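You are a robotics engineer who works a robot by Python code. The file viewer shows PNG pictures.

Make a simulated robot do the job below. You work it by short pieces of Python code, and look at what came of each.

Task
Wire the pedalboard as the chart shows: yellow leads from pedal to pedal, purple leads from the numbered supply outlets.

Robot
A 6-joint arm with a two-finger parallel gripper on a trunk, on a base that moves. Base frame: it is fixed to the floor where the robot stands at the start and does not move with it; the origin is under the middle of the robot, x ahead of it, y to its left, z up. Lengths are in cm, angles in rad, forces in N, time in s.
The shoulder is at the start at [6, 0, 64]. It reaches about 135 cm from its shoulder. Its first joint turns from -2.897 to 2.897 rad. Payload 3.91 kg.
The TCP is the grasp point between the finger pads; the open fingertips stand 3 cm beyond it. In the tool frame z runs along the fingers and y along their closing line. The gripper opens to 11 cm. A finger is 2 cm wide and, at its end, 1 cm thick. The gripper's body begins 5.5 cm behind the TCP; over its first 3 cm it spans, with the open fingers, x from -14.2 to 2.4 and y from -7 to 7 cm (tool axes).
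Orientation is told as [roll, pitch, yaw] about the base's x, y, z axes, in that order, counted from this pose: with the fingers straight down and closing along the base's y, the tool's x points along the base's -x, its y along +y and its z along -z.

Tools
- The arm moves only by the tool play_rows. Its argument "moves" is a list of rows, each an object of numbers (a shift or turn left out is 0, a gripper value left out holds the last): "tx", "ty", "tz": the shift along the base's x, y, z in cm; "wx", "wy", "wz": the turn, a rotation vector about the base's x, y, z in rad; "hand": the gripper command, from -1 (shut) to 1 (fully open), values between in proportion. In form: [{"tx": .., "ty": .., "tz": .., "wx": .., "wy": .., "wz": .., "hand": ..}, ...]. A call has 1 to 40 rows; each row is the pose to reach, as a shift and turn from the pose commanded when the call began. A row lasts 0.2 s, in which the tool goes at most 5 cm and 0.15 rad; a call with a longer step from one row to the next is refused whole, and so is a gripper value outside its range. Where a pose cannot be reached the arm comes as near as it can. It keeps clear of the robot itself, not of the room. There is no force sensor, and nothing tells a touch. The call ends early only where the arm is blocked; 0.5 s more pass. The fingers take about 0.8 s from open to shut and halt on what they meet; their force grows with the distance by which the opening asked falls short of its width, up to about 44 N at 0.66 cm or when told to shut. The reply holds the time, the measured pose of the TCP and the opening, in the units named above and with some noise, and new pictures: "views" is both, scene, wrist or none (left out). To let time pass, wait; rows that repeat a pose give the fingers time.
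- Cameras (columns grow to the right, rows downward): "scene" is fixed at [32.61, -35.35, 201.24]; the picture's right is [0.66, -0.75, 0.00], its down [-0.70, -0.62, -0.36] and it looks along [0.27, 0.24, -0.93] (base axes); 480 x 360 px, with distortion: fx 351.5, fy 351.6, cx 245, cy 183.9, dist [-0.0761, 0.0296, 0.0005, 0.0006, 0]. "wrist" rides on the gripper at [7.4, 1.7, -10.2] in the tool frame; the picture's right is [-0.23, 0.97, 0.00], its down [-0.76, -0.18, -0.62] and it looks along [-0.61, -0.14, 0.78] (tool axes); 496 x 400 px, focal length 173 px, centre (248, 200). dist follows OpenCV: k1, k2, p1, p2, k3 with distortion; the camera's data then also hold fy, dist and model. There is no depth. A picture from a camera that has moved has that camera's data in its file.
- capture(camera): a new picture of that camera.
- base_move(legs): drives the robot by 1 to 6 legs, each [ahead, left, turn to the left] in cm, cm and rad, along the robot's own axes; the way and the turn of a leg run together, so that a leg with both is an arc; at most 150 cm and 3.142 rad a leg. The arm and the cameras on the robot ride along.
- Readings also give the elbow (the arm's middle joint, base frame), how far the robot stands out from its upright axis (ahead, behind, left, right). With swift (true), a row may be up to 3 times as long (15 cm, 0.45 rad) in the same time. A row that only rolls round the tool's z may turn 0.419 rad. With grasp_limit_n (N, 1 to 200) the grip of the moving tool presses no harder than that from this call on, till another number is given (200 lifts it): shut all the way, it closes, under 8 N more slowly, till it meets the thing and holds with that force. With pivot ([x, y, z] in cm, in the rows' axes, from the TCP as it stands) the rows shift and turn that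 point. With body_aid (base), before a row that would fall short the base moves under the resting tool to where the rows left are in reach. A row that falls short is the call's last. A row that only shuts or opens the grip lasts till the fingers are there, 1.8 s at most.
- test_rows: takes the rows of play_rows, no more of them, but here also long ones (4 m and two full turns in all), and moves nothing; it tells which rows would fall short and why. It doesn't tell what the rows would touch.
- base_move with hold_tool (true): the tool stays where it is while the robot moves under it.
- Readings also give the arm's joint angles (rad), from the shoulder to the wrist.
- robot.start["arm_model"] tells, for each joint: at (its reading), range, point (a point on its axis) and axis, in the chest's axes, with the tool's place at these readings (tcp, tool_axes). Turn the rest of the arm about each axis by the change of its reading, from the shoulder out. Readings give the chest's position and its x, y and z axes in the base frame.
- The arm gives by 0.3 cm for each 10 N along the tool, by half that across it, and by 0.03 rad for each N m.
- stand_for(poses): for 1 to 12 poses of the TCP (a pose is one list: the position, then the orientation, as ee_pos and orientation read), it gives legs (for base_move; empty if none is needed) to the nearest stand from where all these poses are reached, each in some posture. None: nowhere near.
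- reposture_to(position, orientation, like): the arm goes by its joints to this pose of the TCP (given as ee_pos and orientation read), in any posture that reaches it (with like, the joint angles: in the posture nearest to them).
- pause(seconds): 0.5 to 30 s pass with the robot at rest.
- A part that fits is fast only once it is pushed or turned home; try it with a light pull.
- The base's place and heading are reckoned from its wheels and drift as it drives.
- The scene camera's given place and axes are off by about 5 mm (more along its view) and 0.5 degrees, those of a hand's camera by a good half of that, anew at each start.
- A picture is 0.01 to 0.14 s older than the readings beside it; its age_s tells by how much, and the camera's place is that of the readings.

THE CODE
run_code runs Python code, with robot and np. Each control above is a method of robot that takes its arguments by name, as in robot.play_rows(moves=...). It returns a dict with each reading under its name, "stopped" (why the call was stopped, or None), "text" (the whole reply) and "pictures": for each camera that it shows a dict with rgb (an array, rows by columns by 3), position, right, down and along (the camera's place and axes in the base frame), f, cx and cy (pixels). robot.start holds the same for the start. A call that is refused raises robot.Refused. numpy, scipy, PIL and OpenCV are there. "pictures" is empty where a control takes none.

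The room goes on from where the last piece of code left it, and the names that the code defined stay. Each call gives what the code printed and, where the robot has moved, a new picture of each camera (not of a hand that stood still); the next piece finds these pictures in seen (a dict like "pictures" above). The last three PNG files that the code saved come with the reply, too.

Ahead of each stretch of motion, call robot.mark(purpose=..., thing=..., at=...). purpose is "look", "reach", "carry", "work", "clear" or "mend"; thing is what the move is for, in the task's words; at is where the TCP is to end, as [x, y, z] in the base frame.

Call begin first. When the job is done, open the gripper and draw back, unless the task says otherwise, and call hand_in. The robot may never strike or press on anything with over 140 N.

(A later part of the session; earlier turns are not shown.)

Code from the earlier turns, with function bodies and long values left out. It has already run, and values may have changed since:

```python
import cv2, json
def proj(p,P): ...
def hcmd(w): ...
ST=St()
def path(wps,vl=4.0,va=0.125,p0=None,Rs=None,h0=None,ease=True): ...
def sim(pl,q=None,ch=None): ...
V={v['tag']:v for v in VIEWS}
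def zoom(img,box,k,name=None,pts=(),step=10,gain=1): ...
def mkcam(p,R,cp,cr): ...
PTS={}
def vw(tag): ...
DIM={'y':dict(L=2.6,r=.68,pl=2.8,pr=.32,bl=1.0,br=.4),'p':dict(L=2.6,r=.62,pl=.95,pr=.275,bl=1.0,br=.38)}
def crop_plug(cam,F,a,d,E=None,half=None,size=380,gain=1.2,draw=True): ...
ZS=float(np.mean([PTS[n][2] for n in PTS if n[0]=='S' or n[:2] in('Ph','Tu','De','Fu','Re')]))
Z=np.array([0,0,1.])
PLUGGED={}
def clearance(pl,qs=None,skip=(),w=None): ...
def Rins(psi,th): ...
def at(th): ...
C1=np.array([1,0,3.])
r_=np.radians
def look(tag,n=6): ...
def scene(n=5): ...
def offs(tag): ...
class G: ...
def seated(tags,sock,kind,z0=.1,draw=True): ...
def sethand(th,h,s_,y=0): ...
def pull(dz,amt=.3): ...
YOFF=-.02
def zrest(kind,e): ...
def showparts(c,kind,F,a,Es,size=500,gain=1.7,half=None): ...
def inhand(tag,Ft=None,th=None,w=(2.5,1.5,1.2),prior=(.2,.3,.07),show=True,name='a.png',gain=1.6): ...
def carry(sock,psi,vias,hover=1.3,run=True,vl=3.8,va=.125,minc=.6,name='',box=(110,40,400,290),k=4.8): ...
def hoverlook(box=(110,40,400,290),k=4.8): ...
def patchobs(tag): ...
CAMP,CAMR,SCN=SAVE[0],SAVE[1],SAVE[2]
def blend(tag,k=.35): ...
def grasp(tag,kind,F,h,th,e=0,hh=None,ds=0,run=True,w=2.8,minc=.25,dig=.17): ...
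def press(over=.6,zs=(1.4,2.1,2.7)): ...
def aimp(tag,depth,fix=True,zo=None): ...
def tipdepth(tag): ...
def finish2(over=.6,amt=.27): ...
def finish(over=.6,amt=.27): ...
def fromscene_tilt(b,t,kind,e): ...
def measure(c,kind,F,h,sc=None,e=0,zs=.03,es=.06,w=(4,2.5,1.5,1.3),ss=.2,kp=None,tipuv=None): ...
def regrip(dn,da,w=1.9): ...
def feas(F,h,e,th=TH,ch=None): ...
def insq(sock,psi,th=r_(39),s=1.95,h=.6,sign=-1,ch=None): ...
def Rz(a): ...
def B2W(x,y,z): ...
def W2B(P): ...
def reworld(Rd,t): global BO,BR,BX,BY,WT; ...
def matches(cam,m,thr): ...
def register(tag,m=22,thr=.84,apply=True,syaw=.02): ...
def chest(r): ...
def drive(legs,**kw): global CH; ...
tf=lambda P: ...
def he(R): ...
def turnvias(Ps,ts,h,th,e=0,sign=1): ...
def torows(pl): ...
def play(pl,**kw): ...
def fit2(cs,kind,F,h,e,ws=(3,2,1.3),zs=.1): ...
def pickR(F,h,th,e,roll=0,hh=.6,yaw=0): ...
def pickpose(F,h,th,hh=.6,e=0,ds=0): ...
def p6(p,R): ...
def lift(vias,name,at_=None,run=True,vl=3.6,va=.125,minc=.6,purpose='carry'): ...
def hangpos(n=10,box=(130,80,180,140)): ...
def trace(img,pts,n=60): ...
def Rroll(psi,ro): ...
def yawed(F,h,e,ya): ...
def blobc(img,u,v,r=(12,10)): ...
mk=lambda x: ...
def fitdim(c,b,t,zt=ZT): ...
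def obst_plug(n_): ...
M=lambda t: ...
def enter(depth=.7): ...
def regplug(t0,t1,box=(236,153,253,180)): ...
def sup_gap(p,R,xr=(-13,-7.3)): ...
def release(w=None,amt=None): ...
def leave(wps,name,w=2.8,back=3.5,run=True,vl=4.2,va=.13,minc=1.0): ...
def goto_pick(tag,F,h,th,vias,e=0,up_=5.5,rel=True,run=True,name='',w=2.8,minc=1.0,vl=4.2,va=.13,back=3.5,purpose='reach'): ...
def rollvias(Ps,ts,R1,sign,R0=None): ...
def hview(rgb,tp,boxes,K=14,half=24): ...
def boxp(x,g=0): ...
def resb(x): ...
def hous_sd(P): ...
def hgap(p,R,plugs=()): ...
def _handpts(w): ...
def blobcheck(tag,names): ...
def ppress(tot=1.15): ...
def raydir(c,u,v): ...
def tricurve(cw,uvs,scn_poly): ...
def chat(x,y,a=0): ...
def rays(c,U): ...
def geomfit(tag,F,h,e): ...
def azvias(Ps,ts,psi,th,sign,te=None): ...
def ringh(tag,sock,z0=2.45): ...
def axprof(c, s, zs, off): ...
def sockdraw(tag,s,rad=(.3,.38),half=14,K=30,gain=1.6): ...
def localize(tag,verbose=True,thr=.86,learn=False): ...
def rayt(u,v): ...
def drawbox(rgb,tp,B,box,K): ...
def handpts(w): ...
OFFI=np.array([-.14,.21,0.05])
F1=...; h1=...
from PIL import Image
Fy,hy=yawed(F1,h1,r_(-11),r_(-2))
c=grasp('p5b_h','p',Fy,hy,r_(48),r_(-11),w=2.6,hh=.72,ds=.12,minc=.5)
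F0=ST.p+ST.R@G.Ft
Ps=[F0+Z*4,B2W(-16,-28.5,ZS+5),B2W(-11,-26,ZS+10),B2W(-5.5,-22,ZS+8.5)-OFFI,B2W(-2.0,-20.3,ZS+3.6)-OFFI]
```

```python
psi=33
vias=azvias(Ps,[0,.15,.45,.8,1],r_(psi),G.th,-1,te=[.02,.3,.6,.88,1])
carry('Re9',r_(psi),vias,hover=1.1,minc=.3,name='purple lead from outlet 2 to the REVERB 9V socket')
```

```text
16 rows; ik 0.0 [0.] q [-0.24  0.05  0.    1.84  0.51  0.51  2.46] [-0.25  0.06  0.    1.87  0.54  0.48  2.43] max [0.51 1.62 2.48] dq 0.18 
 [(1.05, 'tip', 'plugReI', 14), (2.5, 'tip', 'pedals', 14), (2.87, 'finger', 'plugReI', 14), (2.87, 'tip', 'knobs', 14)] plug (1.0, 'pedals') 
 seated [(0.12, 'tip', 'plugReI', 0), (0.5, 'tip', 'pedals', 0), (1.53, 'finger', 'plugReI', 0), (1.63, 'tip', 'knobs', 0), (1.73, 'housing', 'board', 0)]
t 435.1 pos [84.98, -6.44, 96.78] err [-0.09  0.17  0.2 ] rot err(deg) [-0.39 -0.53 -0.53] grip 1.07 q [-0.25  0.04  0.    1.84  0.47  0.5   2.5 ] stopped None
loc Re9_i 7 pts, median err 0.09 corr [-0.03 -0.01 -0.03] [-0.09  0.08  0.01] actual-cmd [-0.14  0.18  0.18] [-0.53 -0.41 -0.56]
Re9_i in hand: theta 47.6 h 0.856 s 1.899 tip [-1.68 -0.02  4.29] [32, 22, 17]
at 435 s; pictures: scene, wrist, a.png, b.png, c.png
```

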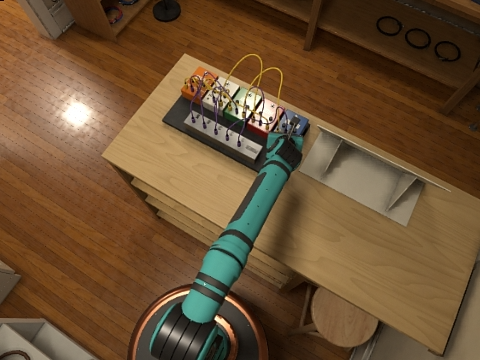

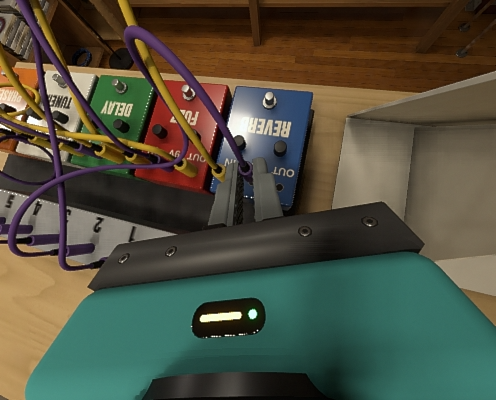

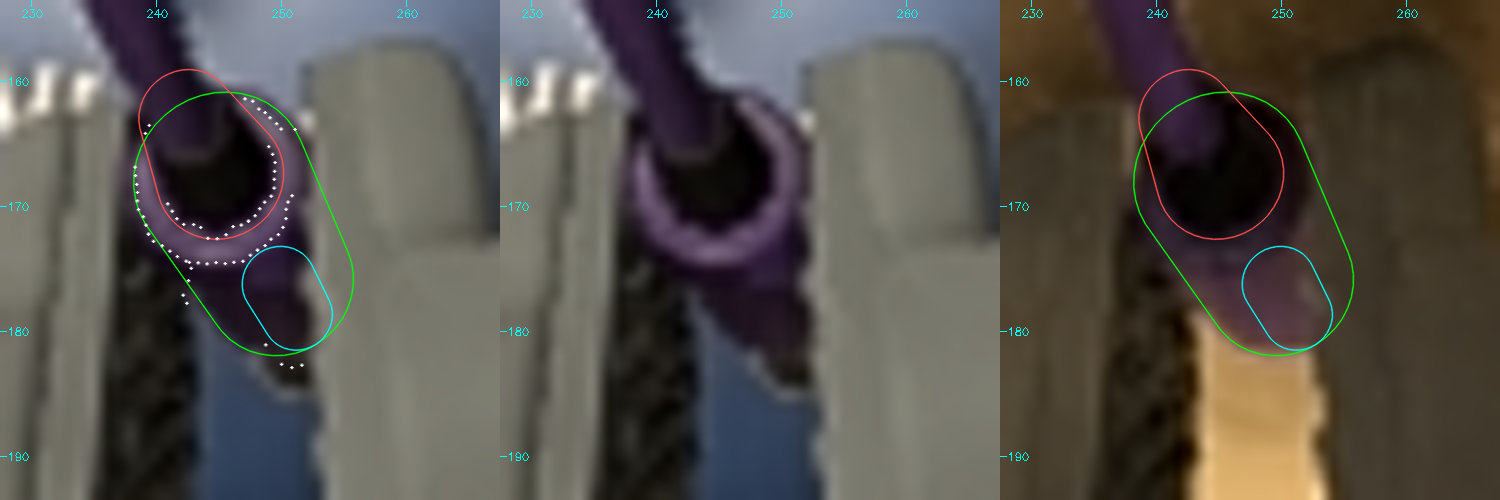

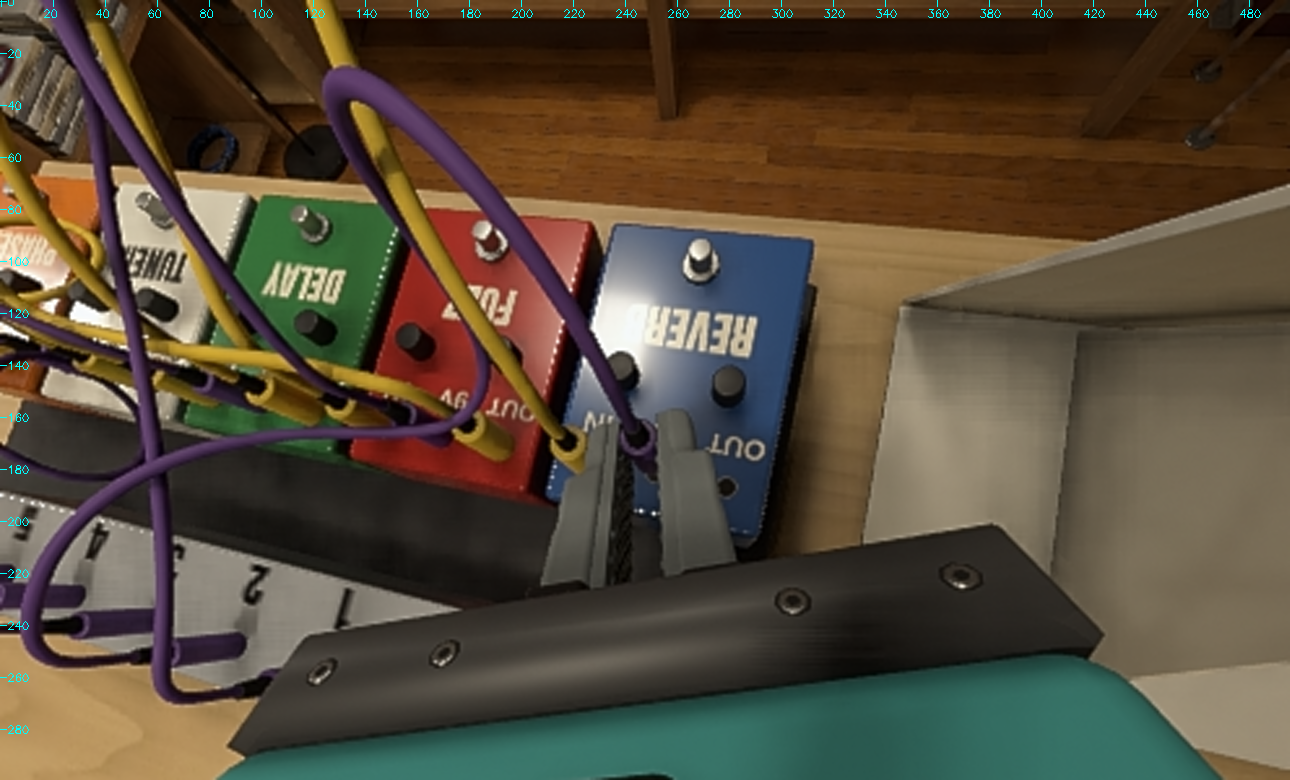

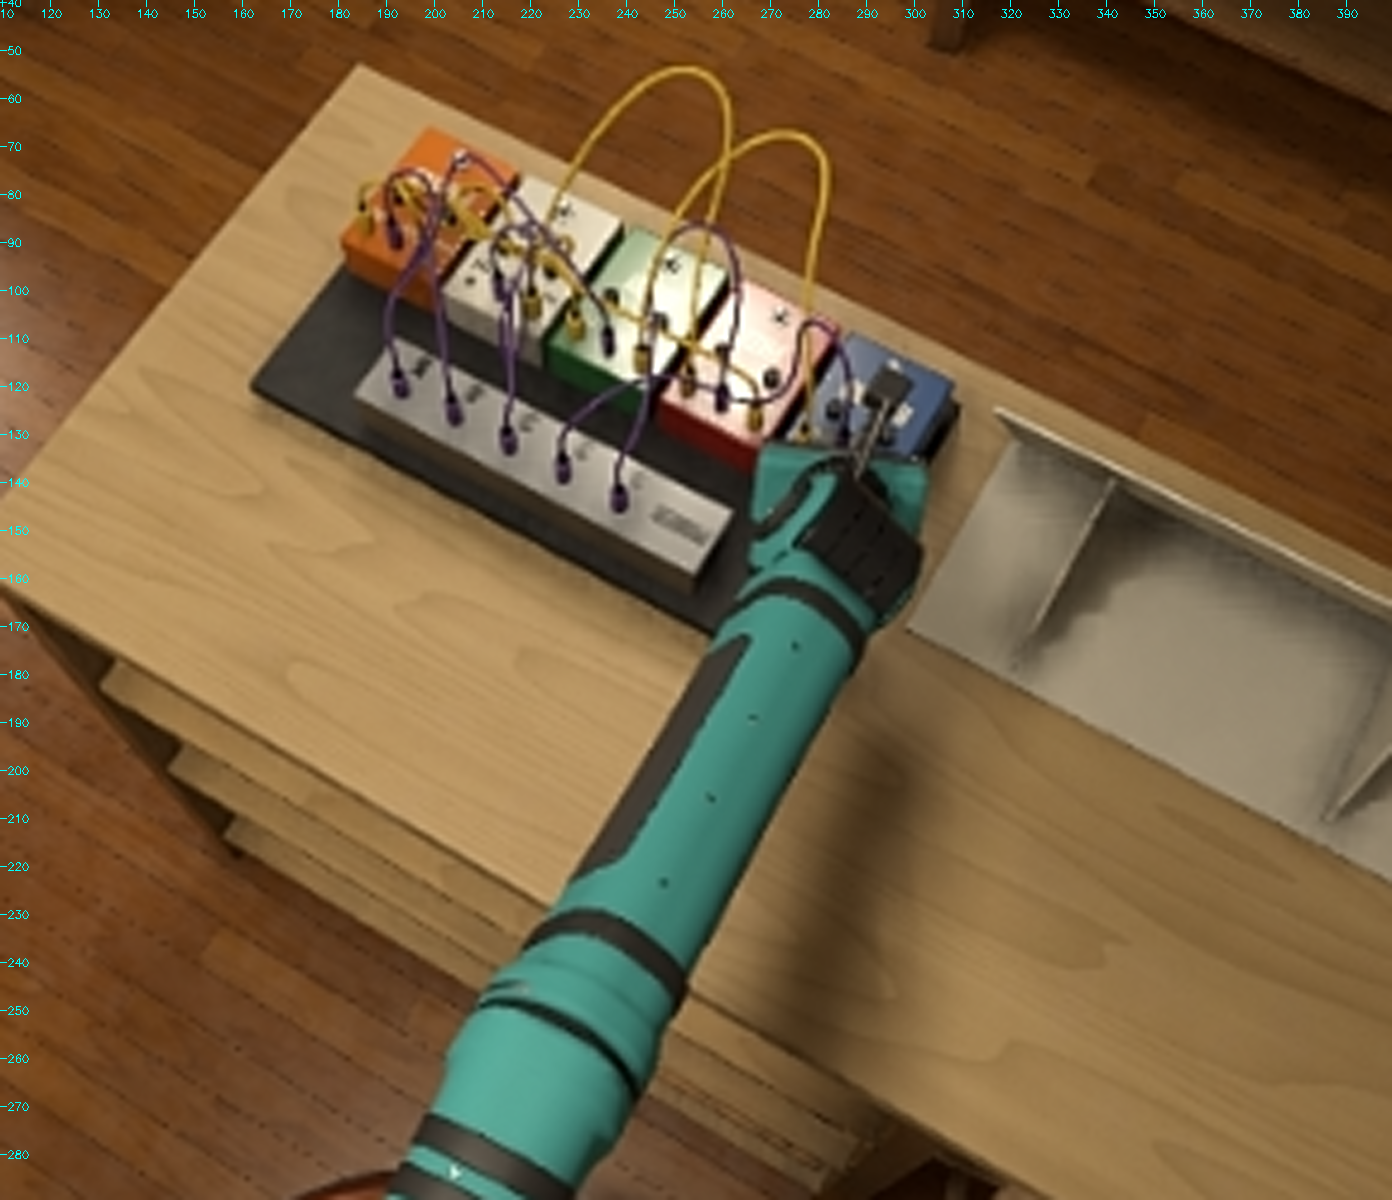

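```python
blobcheck('Re9_i',['ReO'])
ims=[sockdraw('Re9_i','Re9',half=10,K=36),sockdraw('Re9_i','ReO',rad=(.42,.55),half=10,K=36)]
Image.fromarray(np.hstack(ims)).save('a.png')
p,R=V['Re9_i']['tp'];print(p+R@(G.Ft+at(G.th)*DIM['p']['pl'])-PTS['Re9'], R@at(G.th))
F_,t_=G.fit2;print(p+R@(F_+at(t_)*DIM['p']['pl'])-PTS['Re9'])
```

```text
ReO [-0.35 -0.35] [0.02 0.05]; 
[ 0.05 -0.08  1.23] [ 0.01 -0.01 -1.  ]
[ 0.02 -0.1   1.35]
at 435 s; pictures: a.png
```

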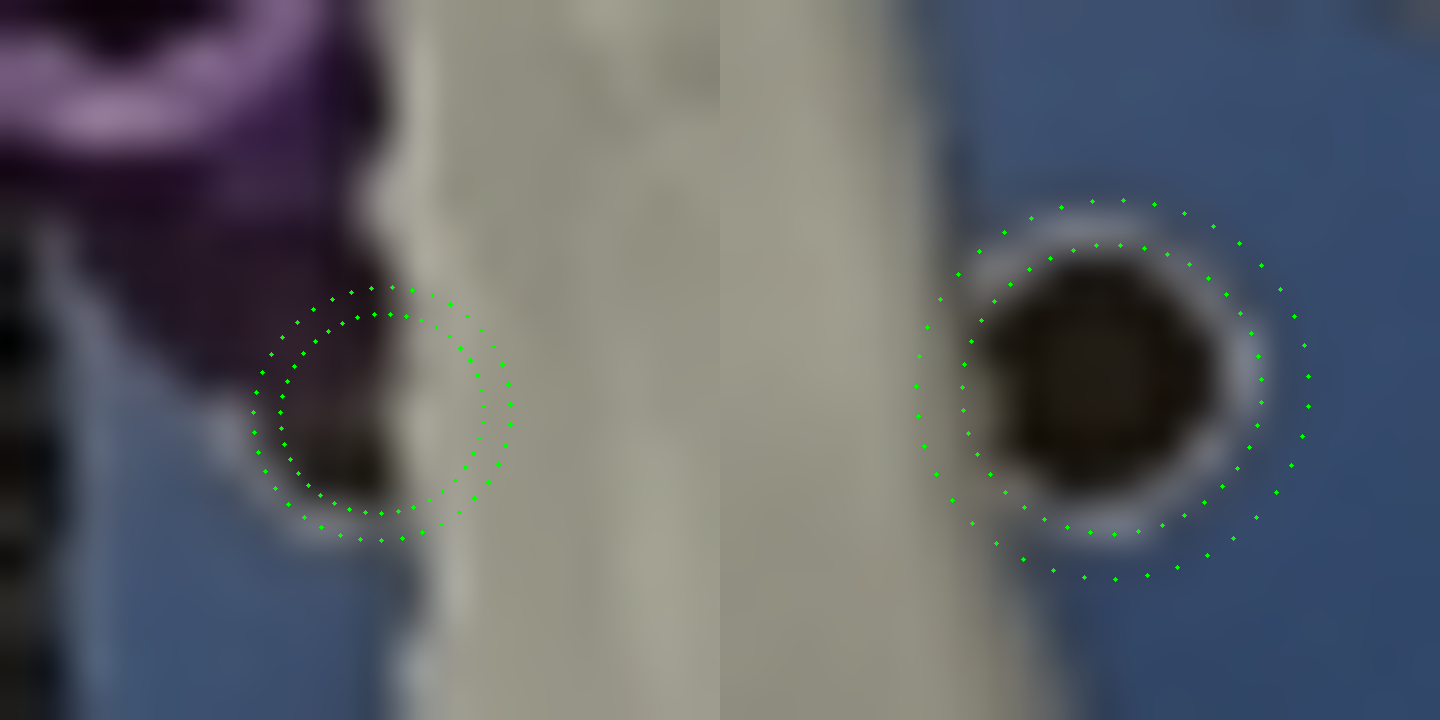

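```python
PTS['Re9']=PTS['Re9']+np.array([.01,.04,0])
sethand(47.5,.845,2.03,YOFF)
dzj=enter(.5)
```

```text
tip-socket at hover [ 0.02 -0.13  1.22]
t 436.4 pos [84.96, -6.44, 95.32] err [-0.12  0.08  0.4 ] rot err(deg) [-0.56 -0.35 -0.36] grip 1.06 q [-0.25  0.05  0.    1.86  0.51  0.48  2.46] stopped None
loc Re9_j 10 pts, median err 0.11 corr [-0.08  0.02 -0.02] [-0.09  0.07 -0.01] actual-cmd [-0.2   0.13  0.39] [-0.6  -0.3  -0.41]
Re9_j tip-socket [-0.08 -0.06 -0.23] face over top 0.72
held back by 0.27
at 436 s; pictures: scene, wrist
```

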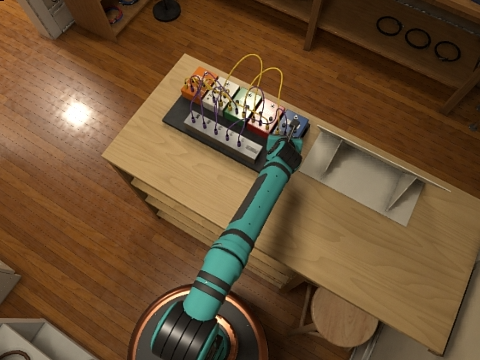

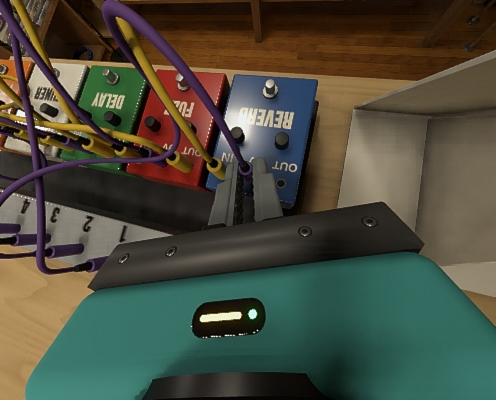

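```python
print(regplug('Re9_i','Re9_j').round(2))
for s in ['S2','Fu9','S1','Ph9','S4','De9','S5','Tu9','S3']:
    try: print(s,[ (t, offs(s+t)[0].round(2).tolist()) for t in('_i','_j','_k')])
    except Exception as ex: print(s,ex)
Image.fromarray(np.hstack([sockdraw('Re9_i','Re9',half=16,K=20),sockdraw('Re9_j','Re9',half=16,K=20)])).save('a.png')
```

```text
[[-0.05  0.02]
 [ 0.03 -0.05]]
S2 [('_i', [-0.11, 0.03, 0.15]), ('_j', [-0.12, 0.02, 0.26]), ('_k', [-0.14, 0.0, 0.8])]
Fu9 [('_i', [-0.01, 0.29, 0.06]), ('_j', [-0.05, 0.25, 0.31]), ('_k', [-0.07, 0.26, 0.71])]
S1 [('_i', [-0.14, 0.21, 0.03]), ('_j', [-0.16, 0.24, 0.15]), ('_k', [-0.21, 0.19, 0.83])]
Ph9 [('_i', [-0.07, 0.17, 0.07]), ('_j', [-0.06, 0.14, 0.34]), ('_k', [-0.11, 0.12, 0.8])]
S4 [('_i', [-0.07, 0.25, -0.14]), ('_j', [-0.13, 0.23, 0.41]), ('_k', [-0.27, 0.19, 1.24])]
De9 [('_i', [-0.22, 0.09, 0.07]), ('_j', [-0.19, 0.08, 0.31]), ('_k', [-0.2, 0.1, 0.8])]
S5 [('_i', [-0.13, 0.26, 0.2]), ('_j', [-0.21, 0.18, 0.39]), ('_k', [-0.26, 0.19, 0.95])]
Tu9 [('_i', [-0.13, 0.07, 0.17]), ('_j', [-0.1, 0.1, 0.35]), ('_k', [-0.16, 0.08, 0.89])]
S3 [('_i', [-0.26, 0.12, -0.03]), ('_j', [-0.25, 0.1, 0.28]), ('_k', [-0.27, 0.11, 0.69])]
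at 436 s; pictures: a.png
```

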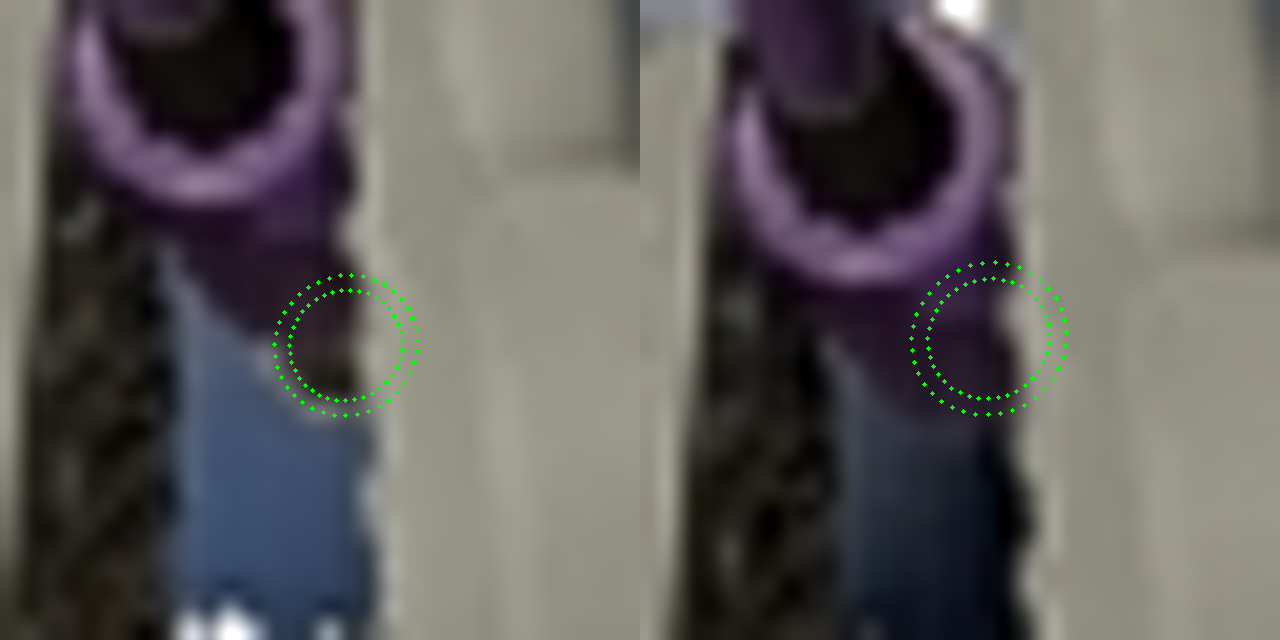

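```python
dz=ppress(1.12)
```

```text
t 437.6 pos [84.96, -6.37, 94.68] err [-0.12  0.15  0.88] rot err(deg) [-0.1  -1.01 -0.44] grip 1.06 q [-0.25  0.05  0.    1.87  0.55  0.46  2.43] stopped None
loc Re9_k 10 pts, median err 0.1 corr [-0.11 -0.01 -0.06] [-0.14  0.08 -0.02] actual-cmd [-0.25  0.11  0.82] [-0.16 -0.94 -0.43]
Re9_k tip-socket [-0.08 -0.05 -0.9 ] face over top 0.05
went down 0.67 deflection 0.7 [[-0.01, 0.03], [-0.0, -0.01]]
at 438 s; pictures: scene, wrist
```

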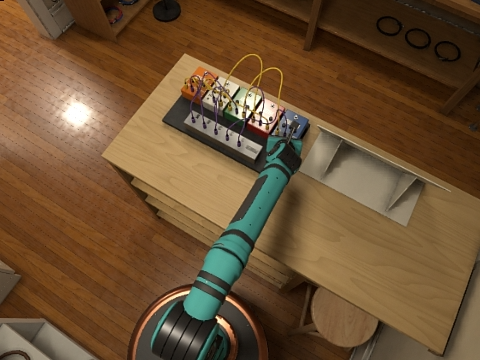

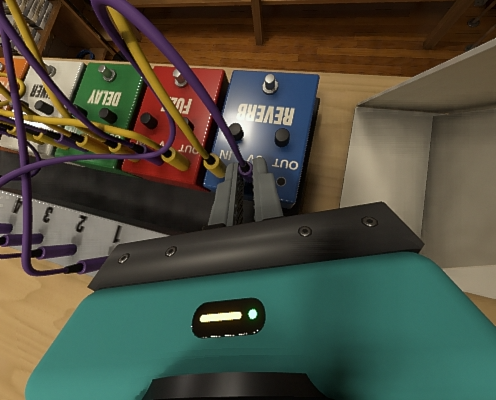

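```python
mv=pull(dz,.24);print(regplug('Re9_k','Re9_m').round(2))
```

```text
t 438.4 pos [85.0, -6.4, 94.63] err [-0.08  0.12 -0.11] rot err(deg) [-0.74  0.28 -0.27] grip 1.06 q [-0.25  0.05  0.    1.86  0.51  0.49  2.46] stopped None
loc Re9_m 9 pts, median err 0.09 corr [-0.07  0.   -0.01] [-0.07  0.01 -0.07] actual-cmd [-0.17  0.14 -0.08] [-0.75  0.23 -0.35]
Re9_m tip-socket [-0.08 -0.05 -0.9 ] face over top 0.05
pull: plug rose by -0.005 of 0.24
[[-0.02 -0.01]
 [ 0.01  0.  ]]
at 438 s; pictures: scene, wrist
```

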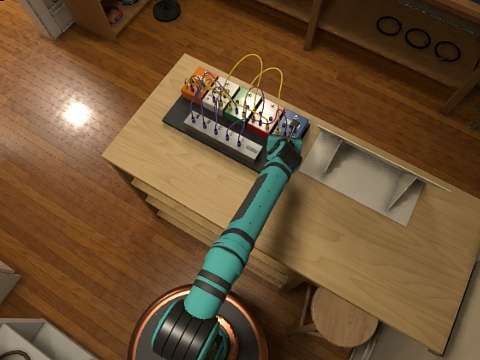

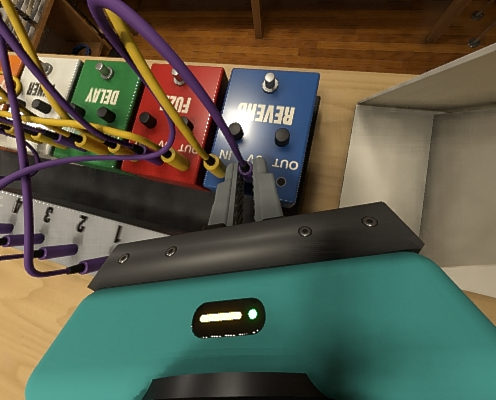

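```python
PLUGGED['Re9']='p';G.rw=1.6;G.amt=.2
print(W2B(ST.p),{k:W2B(PTS[k]).round(1).tolist() for k in ['S1','S5','PhI','PhO','ReI','ReO']})
wps=[(B2W(-13,-22.5,ZS+12),Rins(r_(30),r_(51))),(B2W(-27,-6,ZS+14),Rins(r_(12),r_(60)))]
pl0,p,zt=release()
plE=pl0+path([(p-zt*4,ST.R,hcmd(G.rw)),(wps[0][0],wps[0][1],hcmd(4)),(wps[1][0],wps[1][1],1.0)],p0=p,h0=hcmd(G.rw),vl=4.2,va=.13)
qs,es=sim(plE);print(len(plE),es.max(),qs[-1],np.abs(np.diff(qs,axis=0)).max(),clearance(plE[4:],qs[4:])[:6],clearance(plE[:4],qs[:4])[:4])
print([ (W2B(r[0]).round(1).tolist(),round(r[2],2)) for r in plE])
print(robot.test_rows(moves=torows(plE))['text'])
```

```text
[ -1.75 -20.52  94.74] {'S1': [-11.1, -7.5, 91.3], 'S5': [-11.0, 11.7, 91.3], 'PhI': [-0.0, 22.5, 91.3], 'PhO': [-0.0, 16.7, 91.3], 'ReI': [-0.0, -16.7, 91.3], 'ReO': [-0.0, -22.5, 91.3]}
12 39.395452261176 [-0.82 -0.33  0.    2.1  -0.95  0.66  3.  ] 0.3593022229385914 [(8.62, 'palm', 'chart', 0), (8.7, 'tip', 'plugRe9', 0), (8.82, 'tip', 'supply', 0), (9.06, 'camera', 'chart', 0), (9.08, 'tip', 'pedals', 0), (9.42, 'tip', 'plugReI', 0)] [(-0.25, 'tip', 'plugRe9', 0), (0.43, 'tip', 'pedals', 1), (0.51, 'tip', 'plugReI', 1), (0.6, 'finger', 'plugRe9', 0)]
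[([-1.7, -20.5, 94.5], -1.0), ([-1.7, -20.5, 94.5], -0.71), ([-3.2, -21.3, 96.1], -0.71), ([-6.2, -22.1, 98.8], -0.61), ([-9.4, -22.6, 101.4], -0.45), ([-13.1, -22.5, 103.3], -0.27), ([-16.8, -21.0, 104.1], 0.03), ([-19.9, -18.3, 104.7], 0.3), ([-22.4, -15.0, 105.0], 0.53), ([-24.5, -11.5, 105.2], 0.74), ([-26.3, -7.7, 105.3], 0.92), ([-27.0, -6.0, 105.3], 1.0)]
would fall short: row 8, 9, 10, 11, 12 (row 8: joint 6 at its end (1 is at the shoulder); short by 0.7 cm and 0.017 rad; another posture of the arm reaches the last pose; with body_aid the robot looks for a place from which the rows are in reach)
at 438 s; pictures: scene, wrist
```

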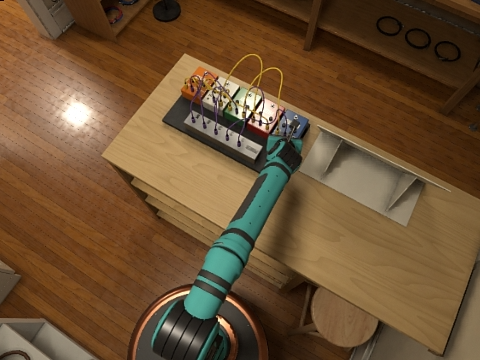

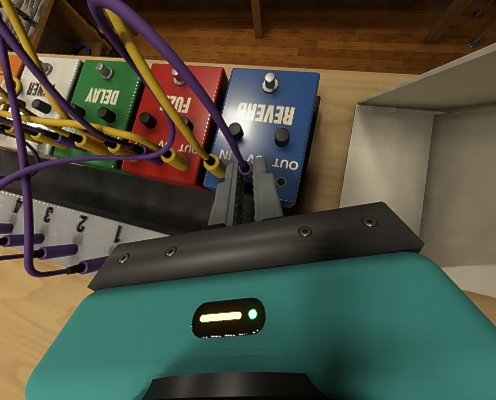

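```python
def endplan(x,y,z,az,th):
    wps=[(B2W(-13,-23,ZS+12),Rins(r_(33+(az-33)*.35),r_(47.5+(th-47.5)*.35))),(B2W(x,y,ZS+z),Rins(r_(az),r_(th)))]
    pl0,p,zt=release()
    return pl0+path([(p-zt*4,ST.R,hcmd(G.rw)),(wps[0][0],wps[0][1],hcmd(4)),(wps[1][0],wps[1][1],1.0)],p0=p,h0=hcmd(G.rw),vl=4.0,va=.13)
for a in [(-26,-20,15,40,52),(-26,-20,15,48,55),(-27,-16,15,50,55),(-27,-14,15,55,55),(-26,-22,16,42,48)]:
    plE=endplan(*a);qs,es=sim(plE)
    print(a,len(plE),es.max().round(2),qs[-1],np.abs(qs[:,6]).max().round(2),np.abs(np.diff(qs,axis=0)).max().round(2),clearance(plE[-1:],qs[-1:])[:3],robot.test_rows(moves=torows(plE))['text'][:40])
    c=mkcam(plE[-1][0],plE[-1][1],CAMP,CAMR);cc=dict(vw('Re9_m'));cc.update(c) if isinstance(c,dict) else None
    print('   ',{k:proj(cc,PTS[k])[0].round(0).tolist() for k in['S1','S5','Re9','PhI']})
```

```text
(-26, -20, 15, 40, 52) 11 0.02 [-0.24 -0.39  0.    2.07  0.58  0.69  2.38] 2.44 0.06 [(13.71, 'housing', 'table', 0), (17.66, 'tip', 'supply', 0), (18.58, 'tip', 'board', 0)] every row is in reach
    {'S1': [228.0, 118.0], 'S5': [148.0, 100.0], 'Re9': [312.0, 78.0], 'PhI': [132.0, 52.0]}
(-26, -20, 15, 48, 55) 11 0.02 [-0.18 -0.38  0.    2.08  0.8   0.77  2.08] 2.44 0.07 [(13.04, 'housing', 'table', 0), (17.08, 'tip', 'supply', 0), (18.42, 'tip', 'board', 0)] every row is in reach
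    {'S1': [244.0, 120.0], 'S5': [170.0, 94.0], 'Re9': [332.0, 91.0], 'PhI': [163.0, 48.0]}
(-27, -16, 15, 50, 55) 11 0.02 [-0.27 -0.39  0.    2.09  0.76  0.73  2.15] 2.43 0.09 [(13.04, 'housing', 'table', 0), (15.84, 'tip', 'supply', 0), (17.99, 'tip', 'plugS1', 0)] every row is in reach
    {'S1': [269.0, 122.0], 'S5': [190.0, 93.0], 'Re9': [363.0, 95.0], 'PhI': [183.0, 45.0]}
(-27, -14, 15, 55, 55) 11 0.02 [-0.29 -0.37  0.    2.07  0.81  0.77  2.08] 2.43 0.11 [(13.04, 'housing', 'table', 0), (15.07, 'tip', 'supply', 0), (16.43, 'tip', 'plugS1', 0)] every row is in reach
    {'S1': [287.0, 126.0], 'S5': [209.0, 89.0], 'Re9': [389.0, 105.0], 'PhI': [204.0, 39.0]}
(-26, -22, 16, 42, 48) 11 0.02 [-0.18 -0.37  0.    2.02  0.56  0.81  2.35] 2.44 0.06 [(15.62, 'housing', 'table', 0), (18.81, 'tip', 'chart', 0), (19.34, 'tip', 'supply', 0)] every row is in reach
    {'S1': [221.0, 108.0], 'S5': [141.0, 86.0], 'Re9': [305.0, 69.0], 'PhI': [124.0, 33.0]}
at 438 s; pictures: scene, wrist
```

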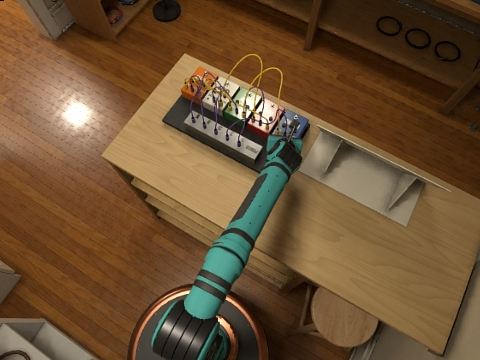

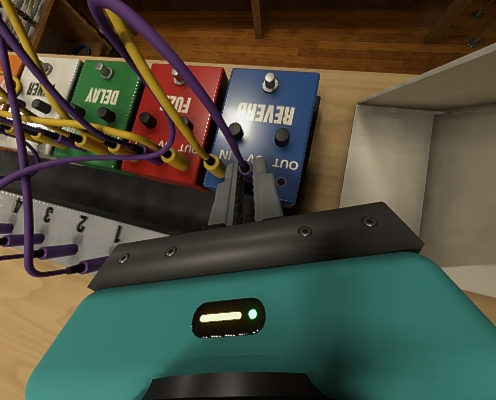

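```python
plE=endplan(-26,-20,13,40,53);qs,es=sim(plE);t=robot.test_rows(moves=torows(plE))['text'];print(t,clearance(plE[3:],qs[3:])[:4])
if 'every row' in t:
    robot.mark(purpose='clear',thing='purple lead from outlet 2 to the REVERB 9V socket',at=plE[-1][0].tolist())
    play(plE)
    c=look('end',10);localize('end');sc=scene()
    zoom(c['rgb'],(90,0,380,170),5,'b.png',step=20);zoom(sc['rgb'],(150,40,330,190),8,'c.png')
```

```text
every row is in reach [(3.68, 'tip', 'plugRe9', 0), (4.4, 'tip', 'pedals', 0), (4.51, 'tip', 'plugReI', 0), (5.06, 'camera', 'chart', 0)]
t 441.8 pos [61.11, -10.4, 104.36] err [-0.05  0.14  0.04] rot err(deg) [-0.47 -0.62 -0.58] grip 10.97 q [-0.25 -0.4   0.    2.12  0.6   0.62  2.35] stopped None
loc end 5 pts, median err 0.14 corr [ 0.02 -0.08 -0.02] [-0.07  0.   -0.11] actual-cmd [-0.02  0.07  0.03] [-0.48 -0.6  -0.68]
at 442 s; pictures: scene, wrist, b.png, c.png
```

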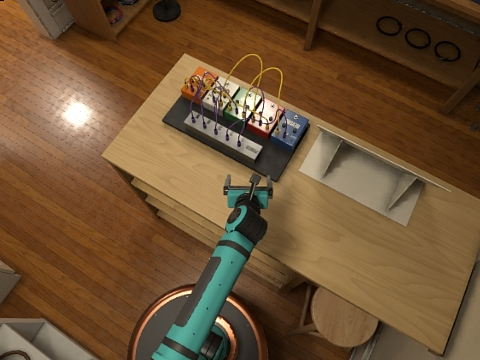

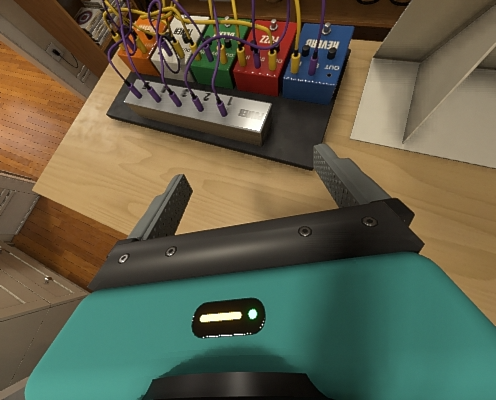

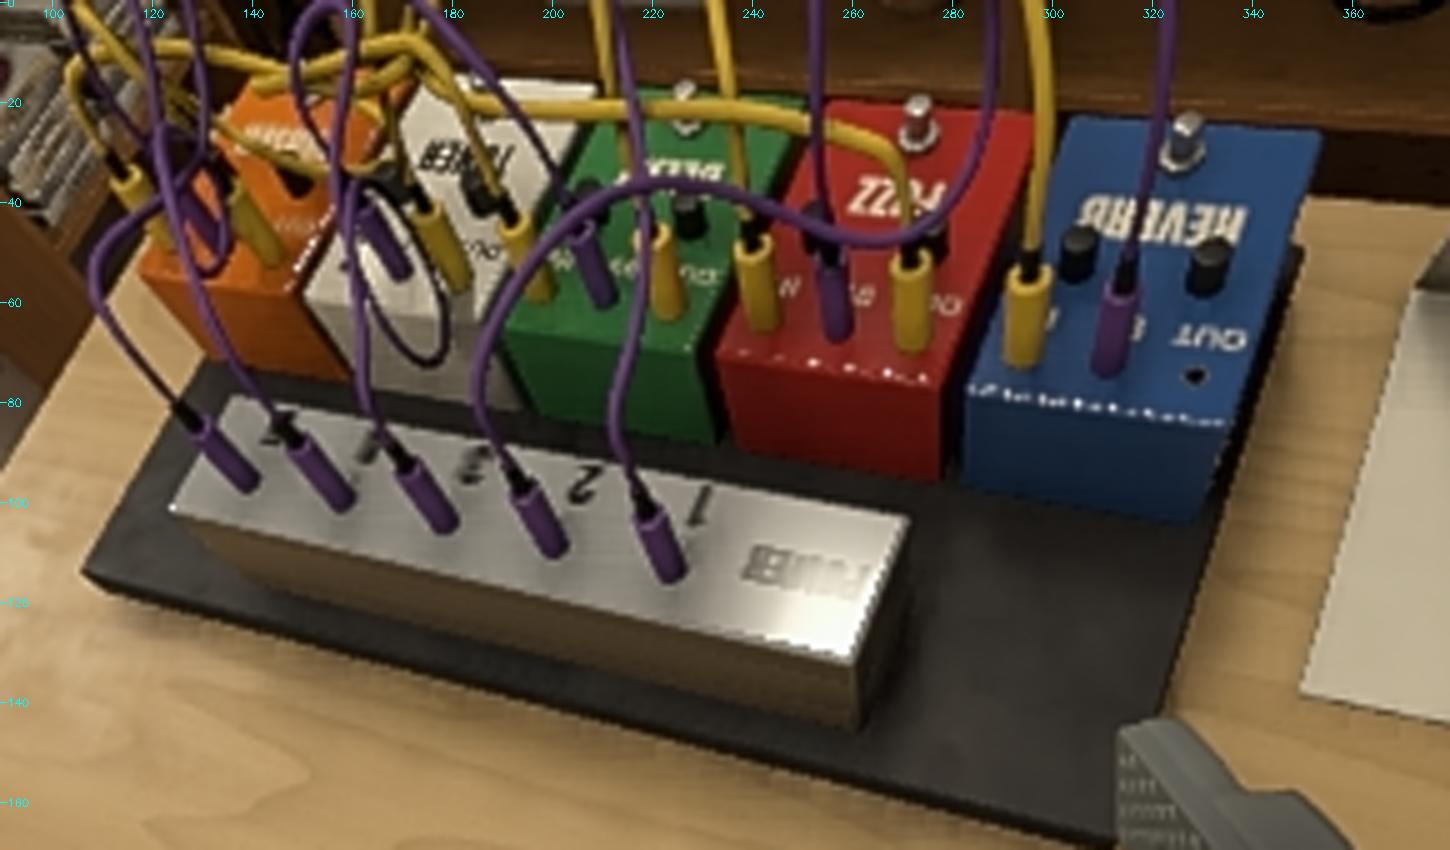

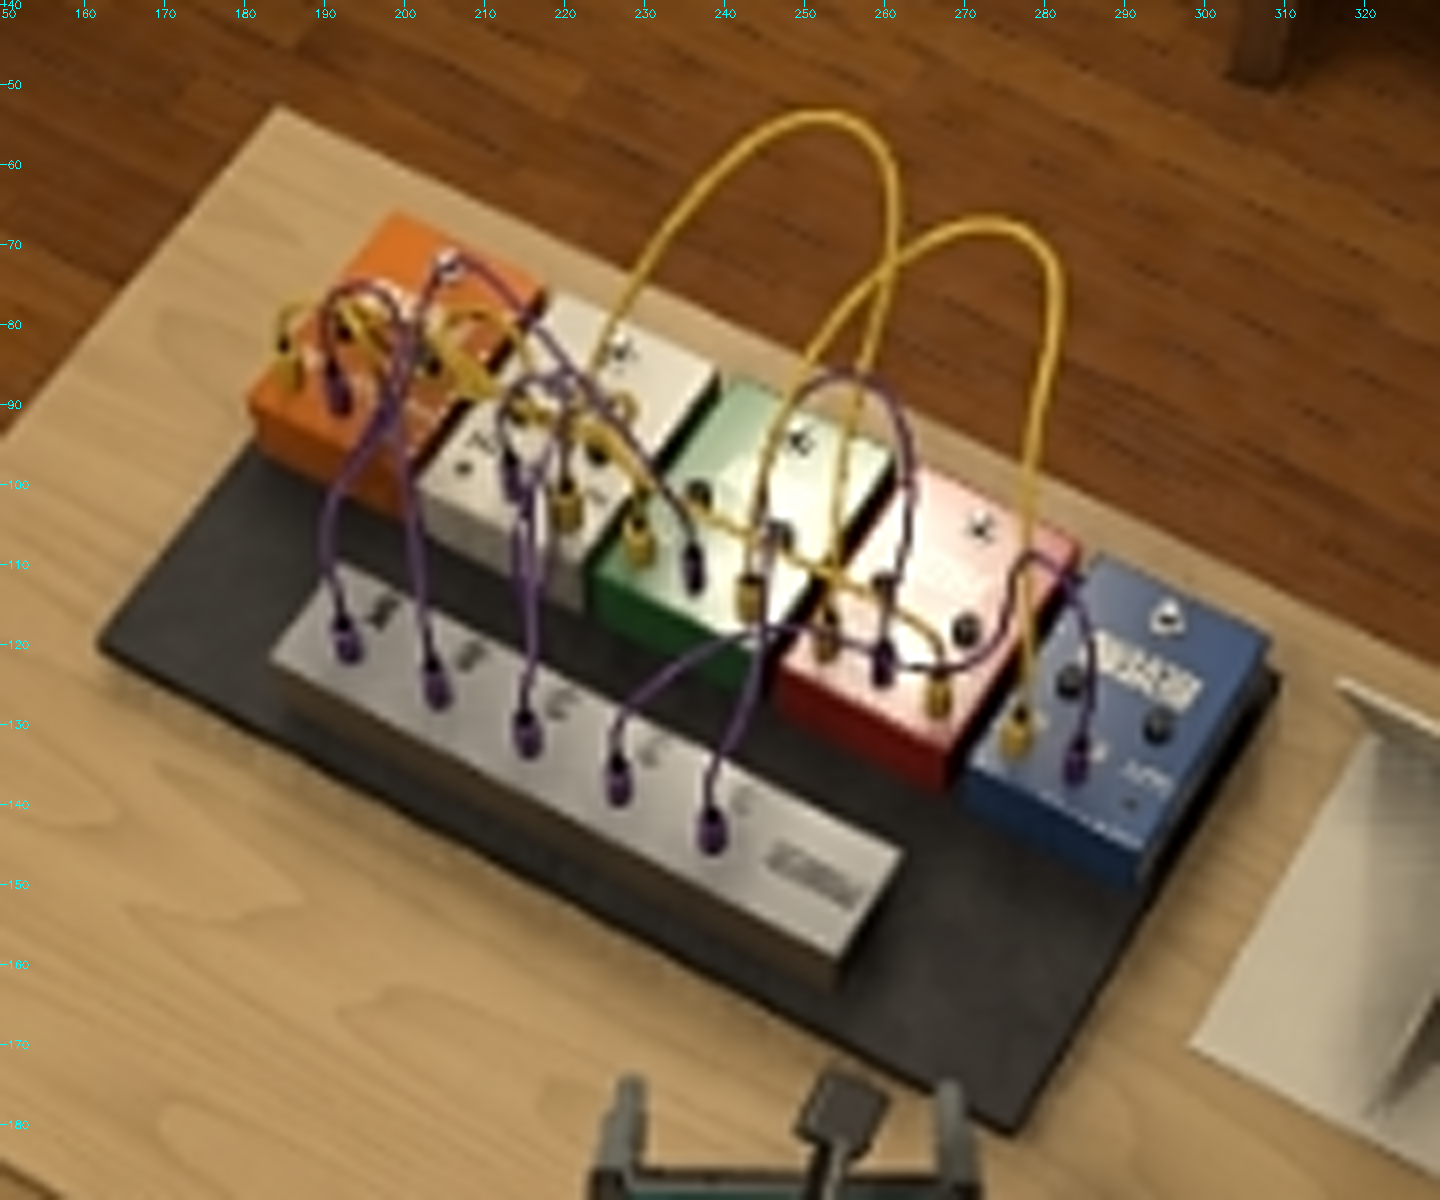

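```python
c=vw('end');ims=[]
for s,k in PLUGGED.items():
    try: seated(['end'],s,k,z0=.05)
    except Exception as ex: print(s,'n/a',ex)
    d=dict(DIM[k]);d['pl']=.01
    im=crop_plug(c,PTS[s],-Z,d,size=260,gain=1.3)
    im=np.array(im).copy();cv2.putText(im,s,(4,250),0,.8,(255,255,255),2);ims.append(im)
print(len(ims))
Image.fromarray(np.vstack([np.hstack(ims[i:i+6]) for i in(0,6,12)]).astype(np.uint8)).save('a.png')
s0=robot.start['pictures']['scene']['rgb'];s1=np.clip(sc['rgb'],0,255).astype(np.uint8)
Image.fromarray(cv2.resize(np.hstack([s0,s1]),None,fx=1.9,fy=1.9,interpolation=cv2.INTER_CUBIC)).save('b.png')
```

```text
ReI face over top 0.12 rear over top 2.56
DeO face over top 0.05 rear over top 2.48
FuI face over top 0.02 rear over top 2.38
TuO face over top -0.03 rear over top 2.5
FuO face over top 0.16 rear over top 2.47
PhI face over top 0.29 rear over top 2.31
DeI face over top 0.01 rear over top 2.56
PhO face over top -0.46 rear over top 2.73
S3 face over top 0.11 rear over top 2.41
Tu9 face over top 0.14 rear over top 2.96
S5 face over top 0.12 rear over top 2.12
De9 face over top 0.06 rear over top 2.13
S4 face over top 0.12 rear over top 2.34
Ph9 face over top 0.03 rear over top 2.68
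S1 face over top 0.11 rear over top 2.66
Fu9 face over top -0.0 rear over top 2.79
S2 face over top 0.09 rear over top 2.4
Re9 face over top 0.0 rear over top 2.74
18
at 442 s; pictures: a.png, b.png
```

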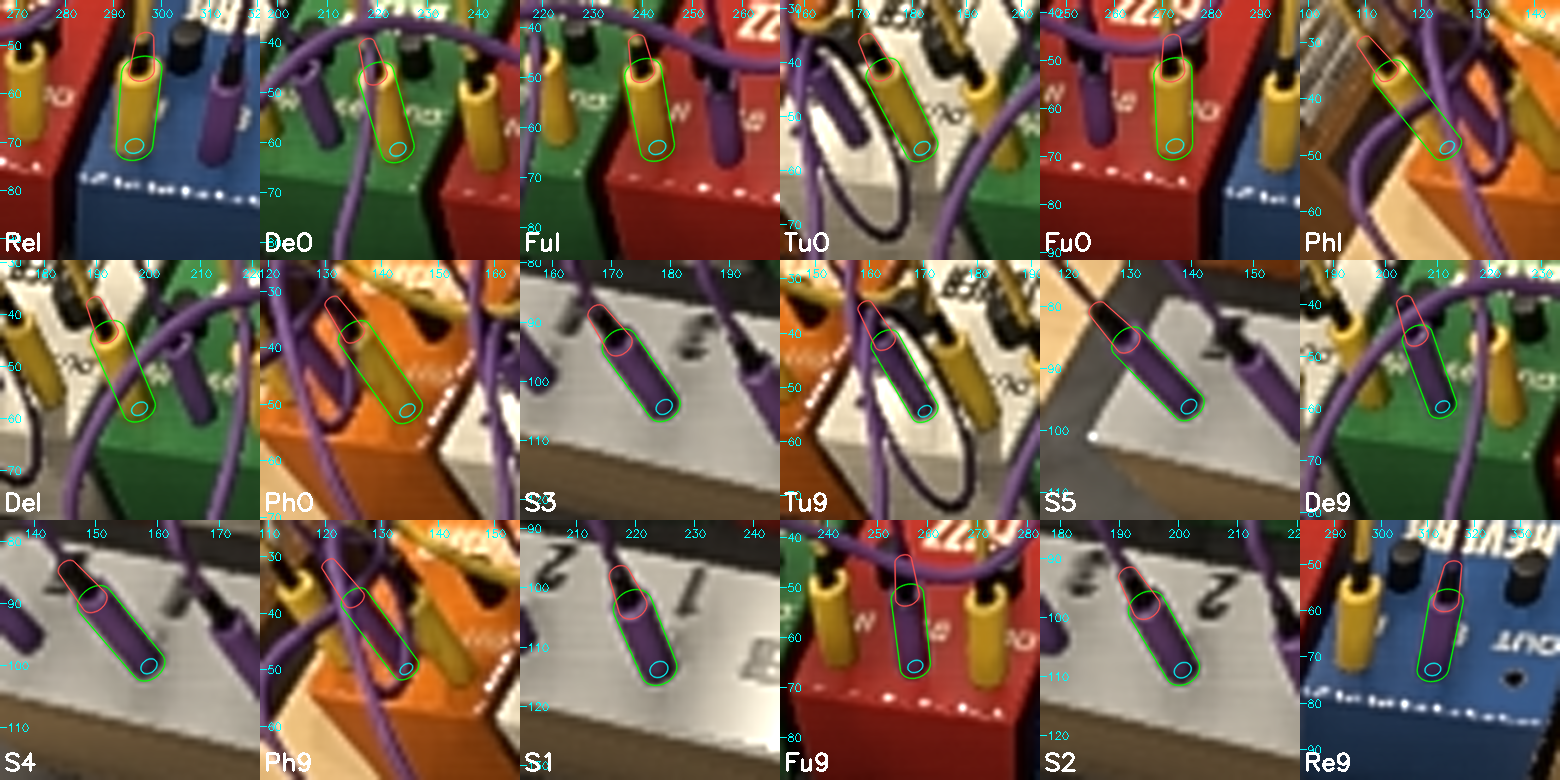

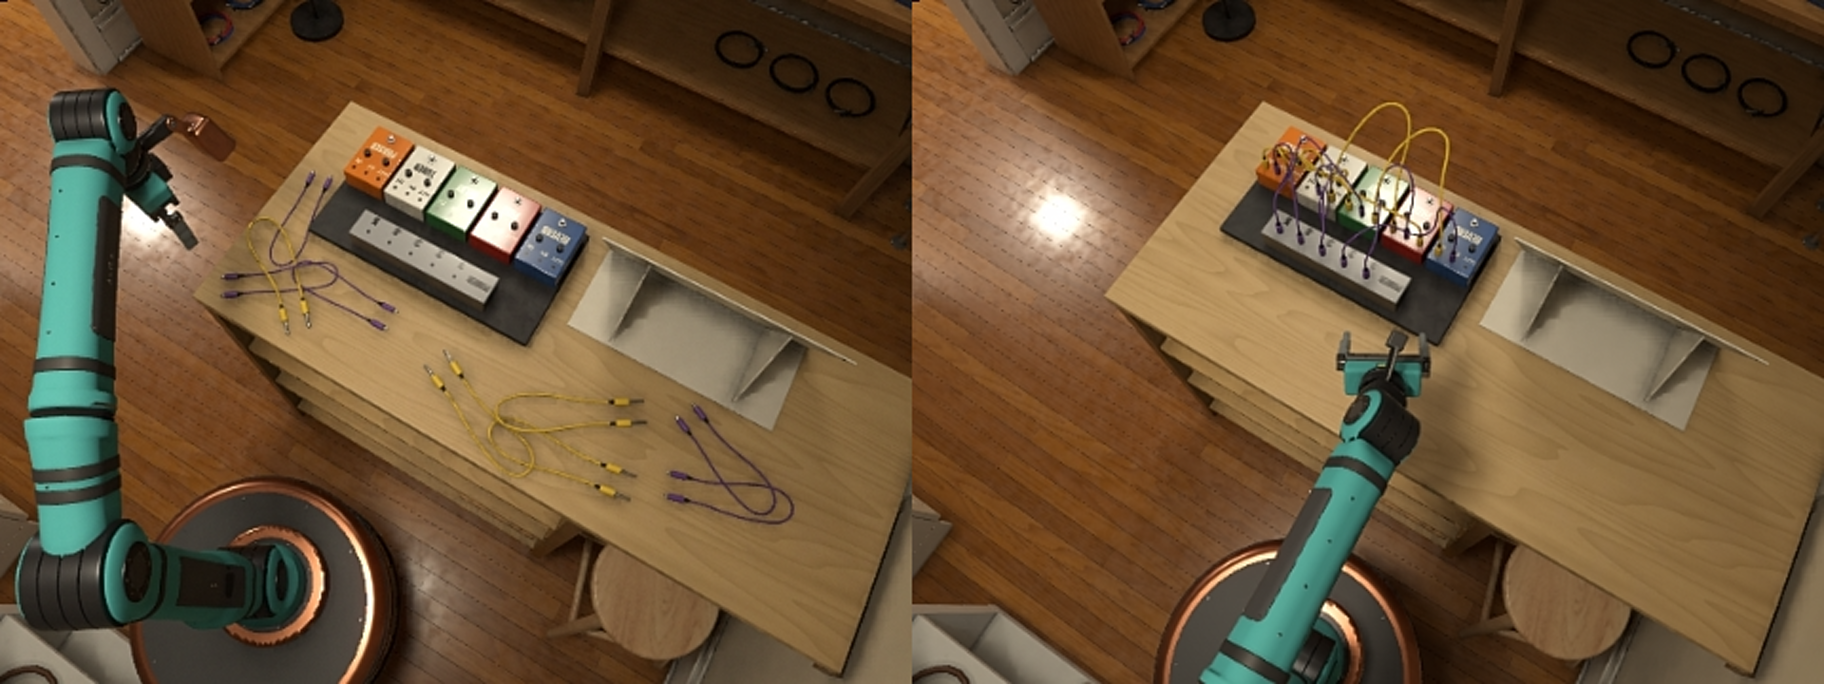

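Request:
hand_in()

```text
Handed in.
```

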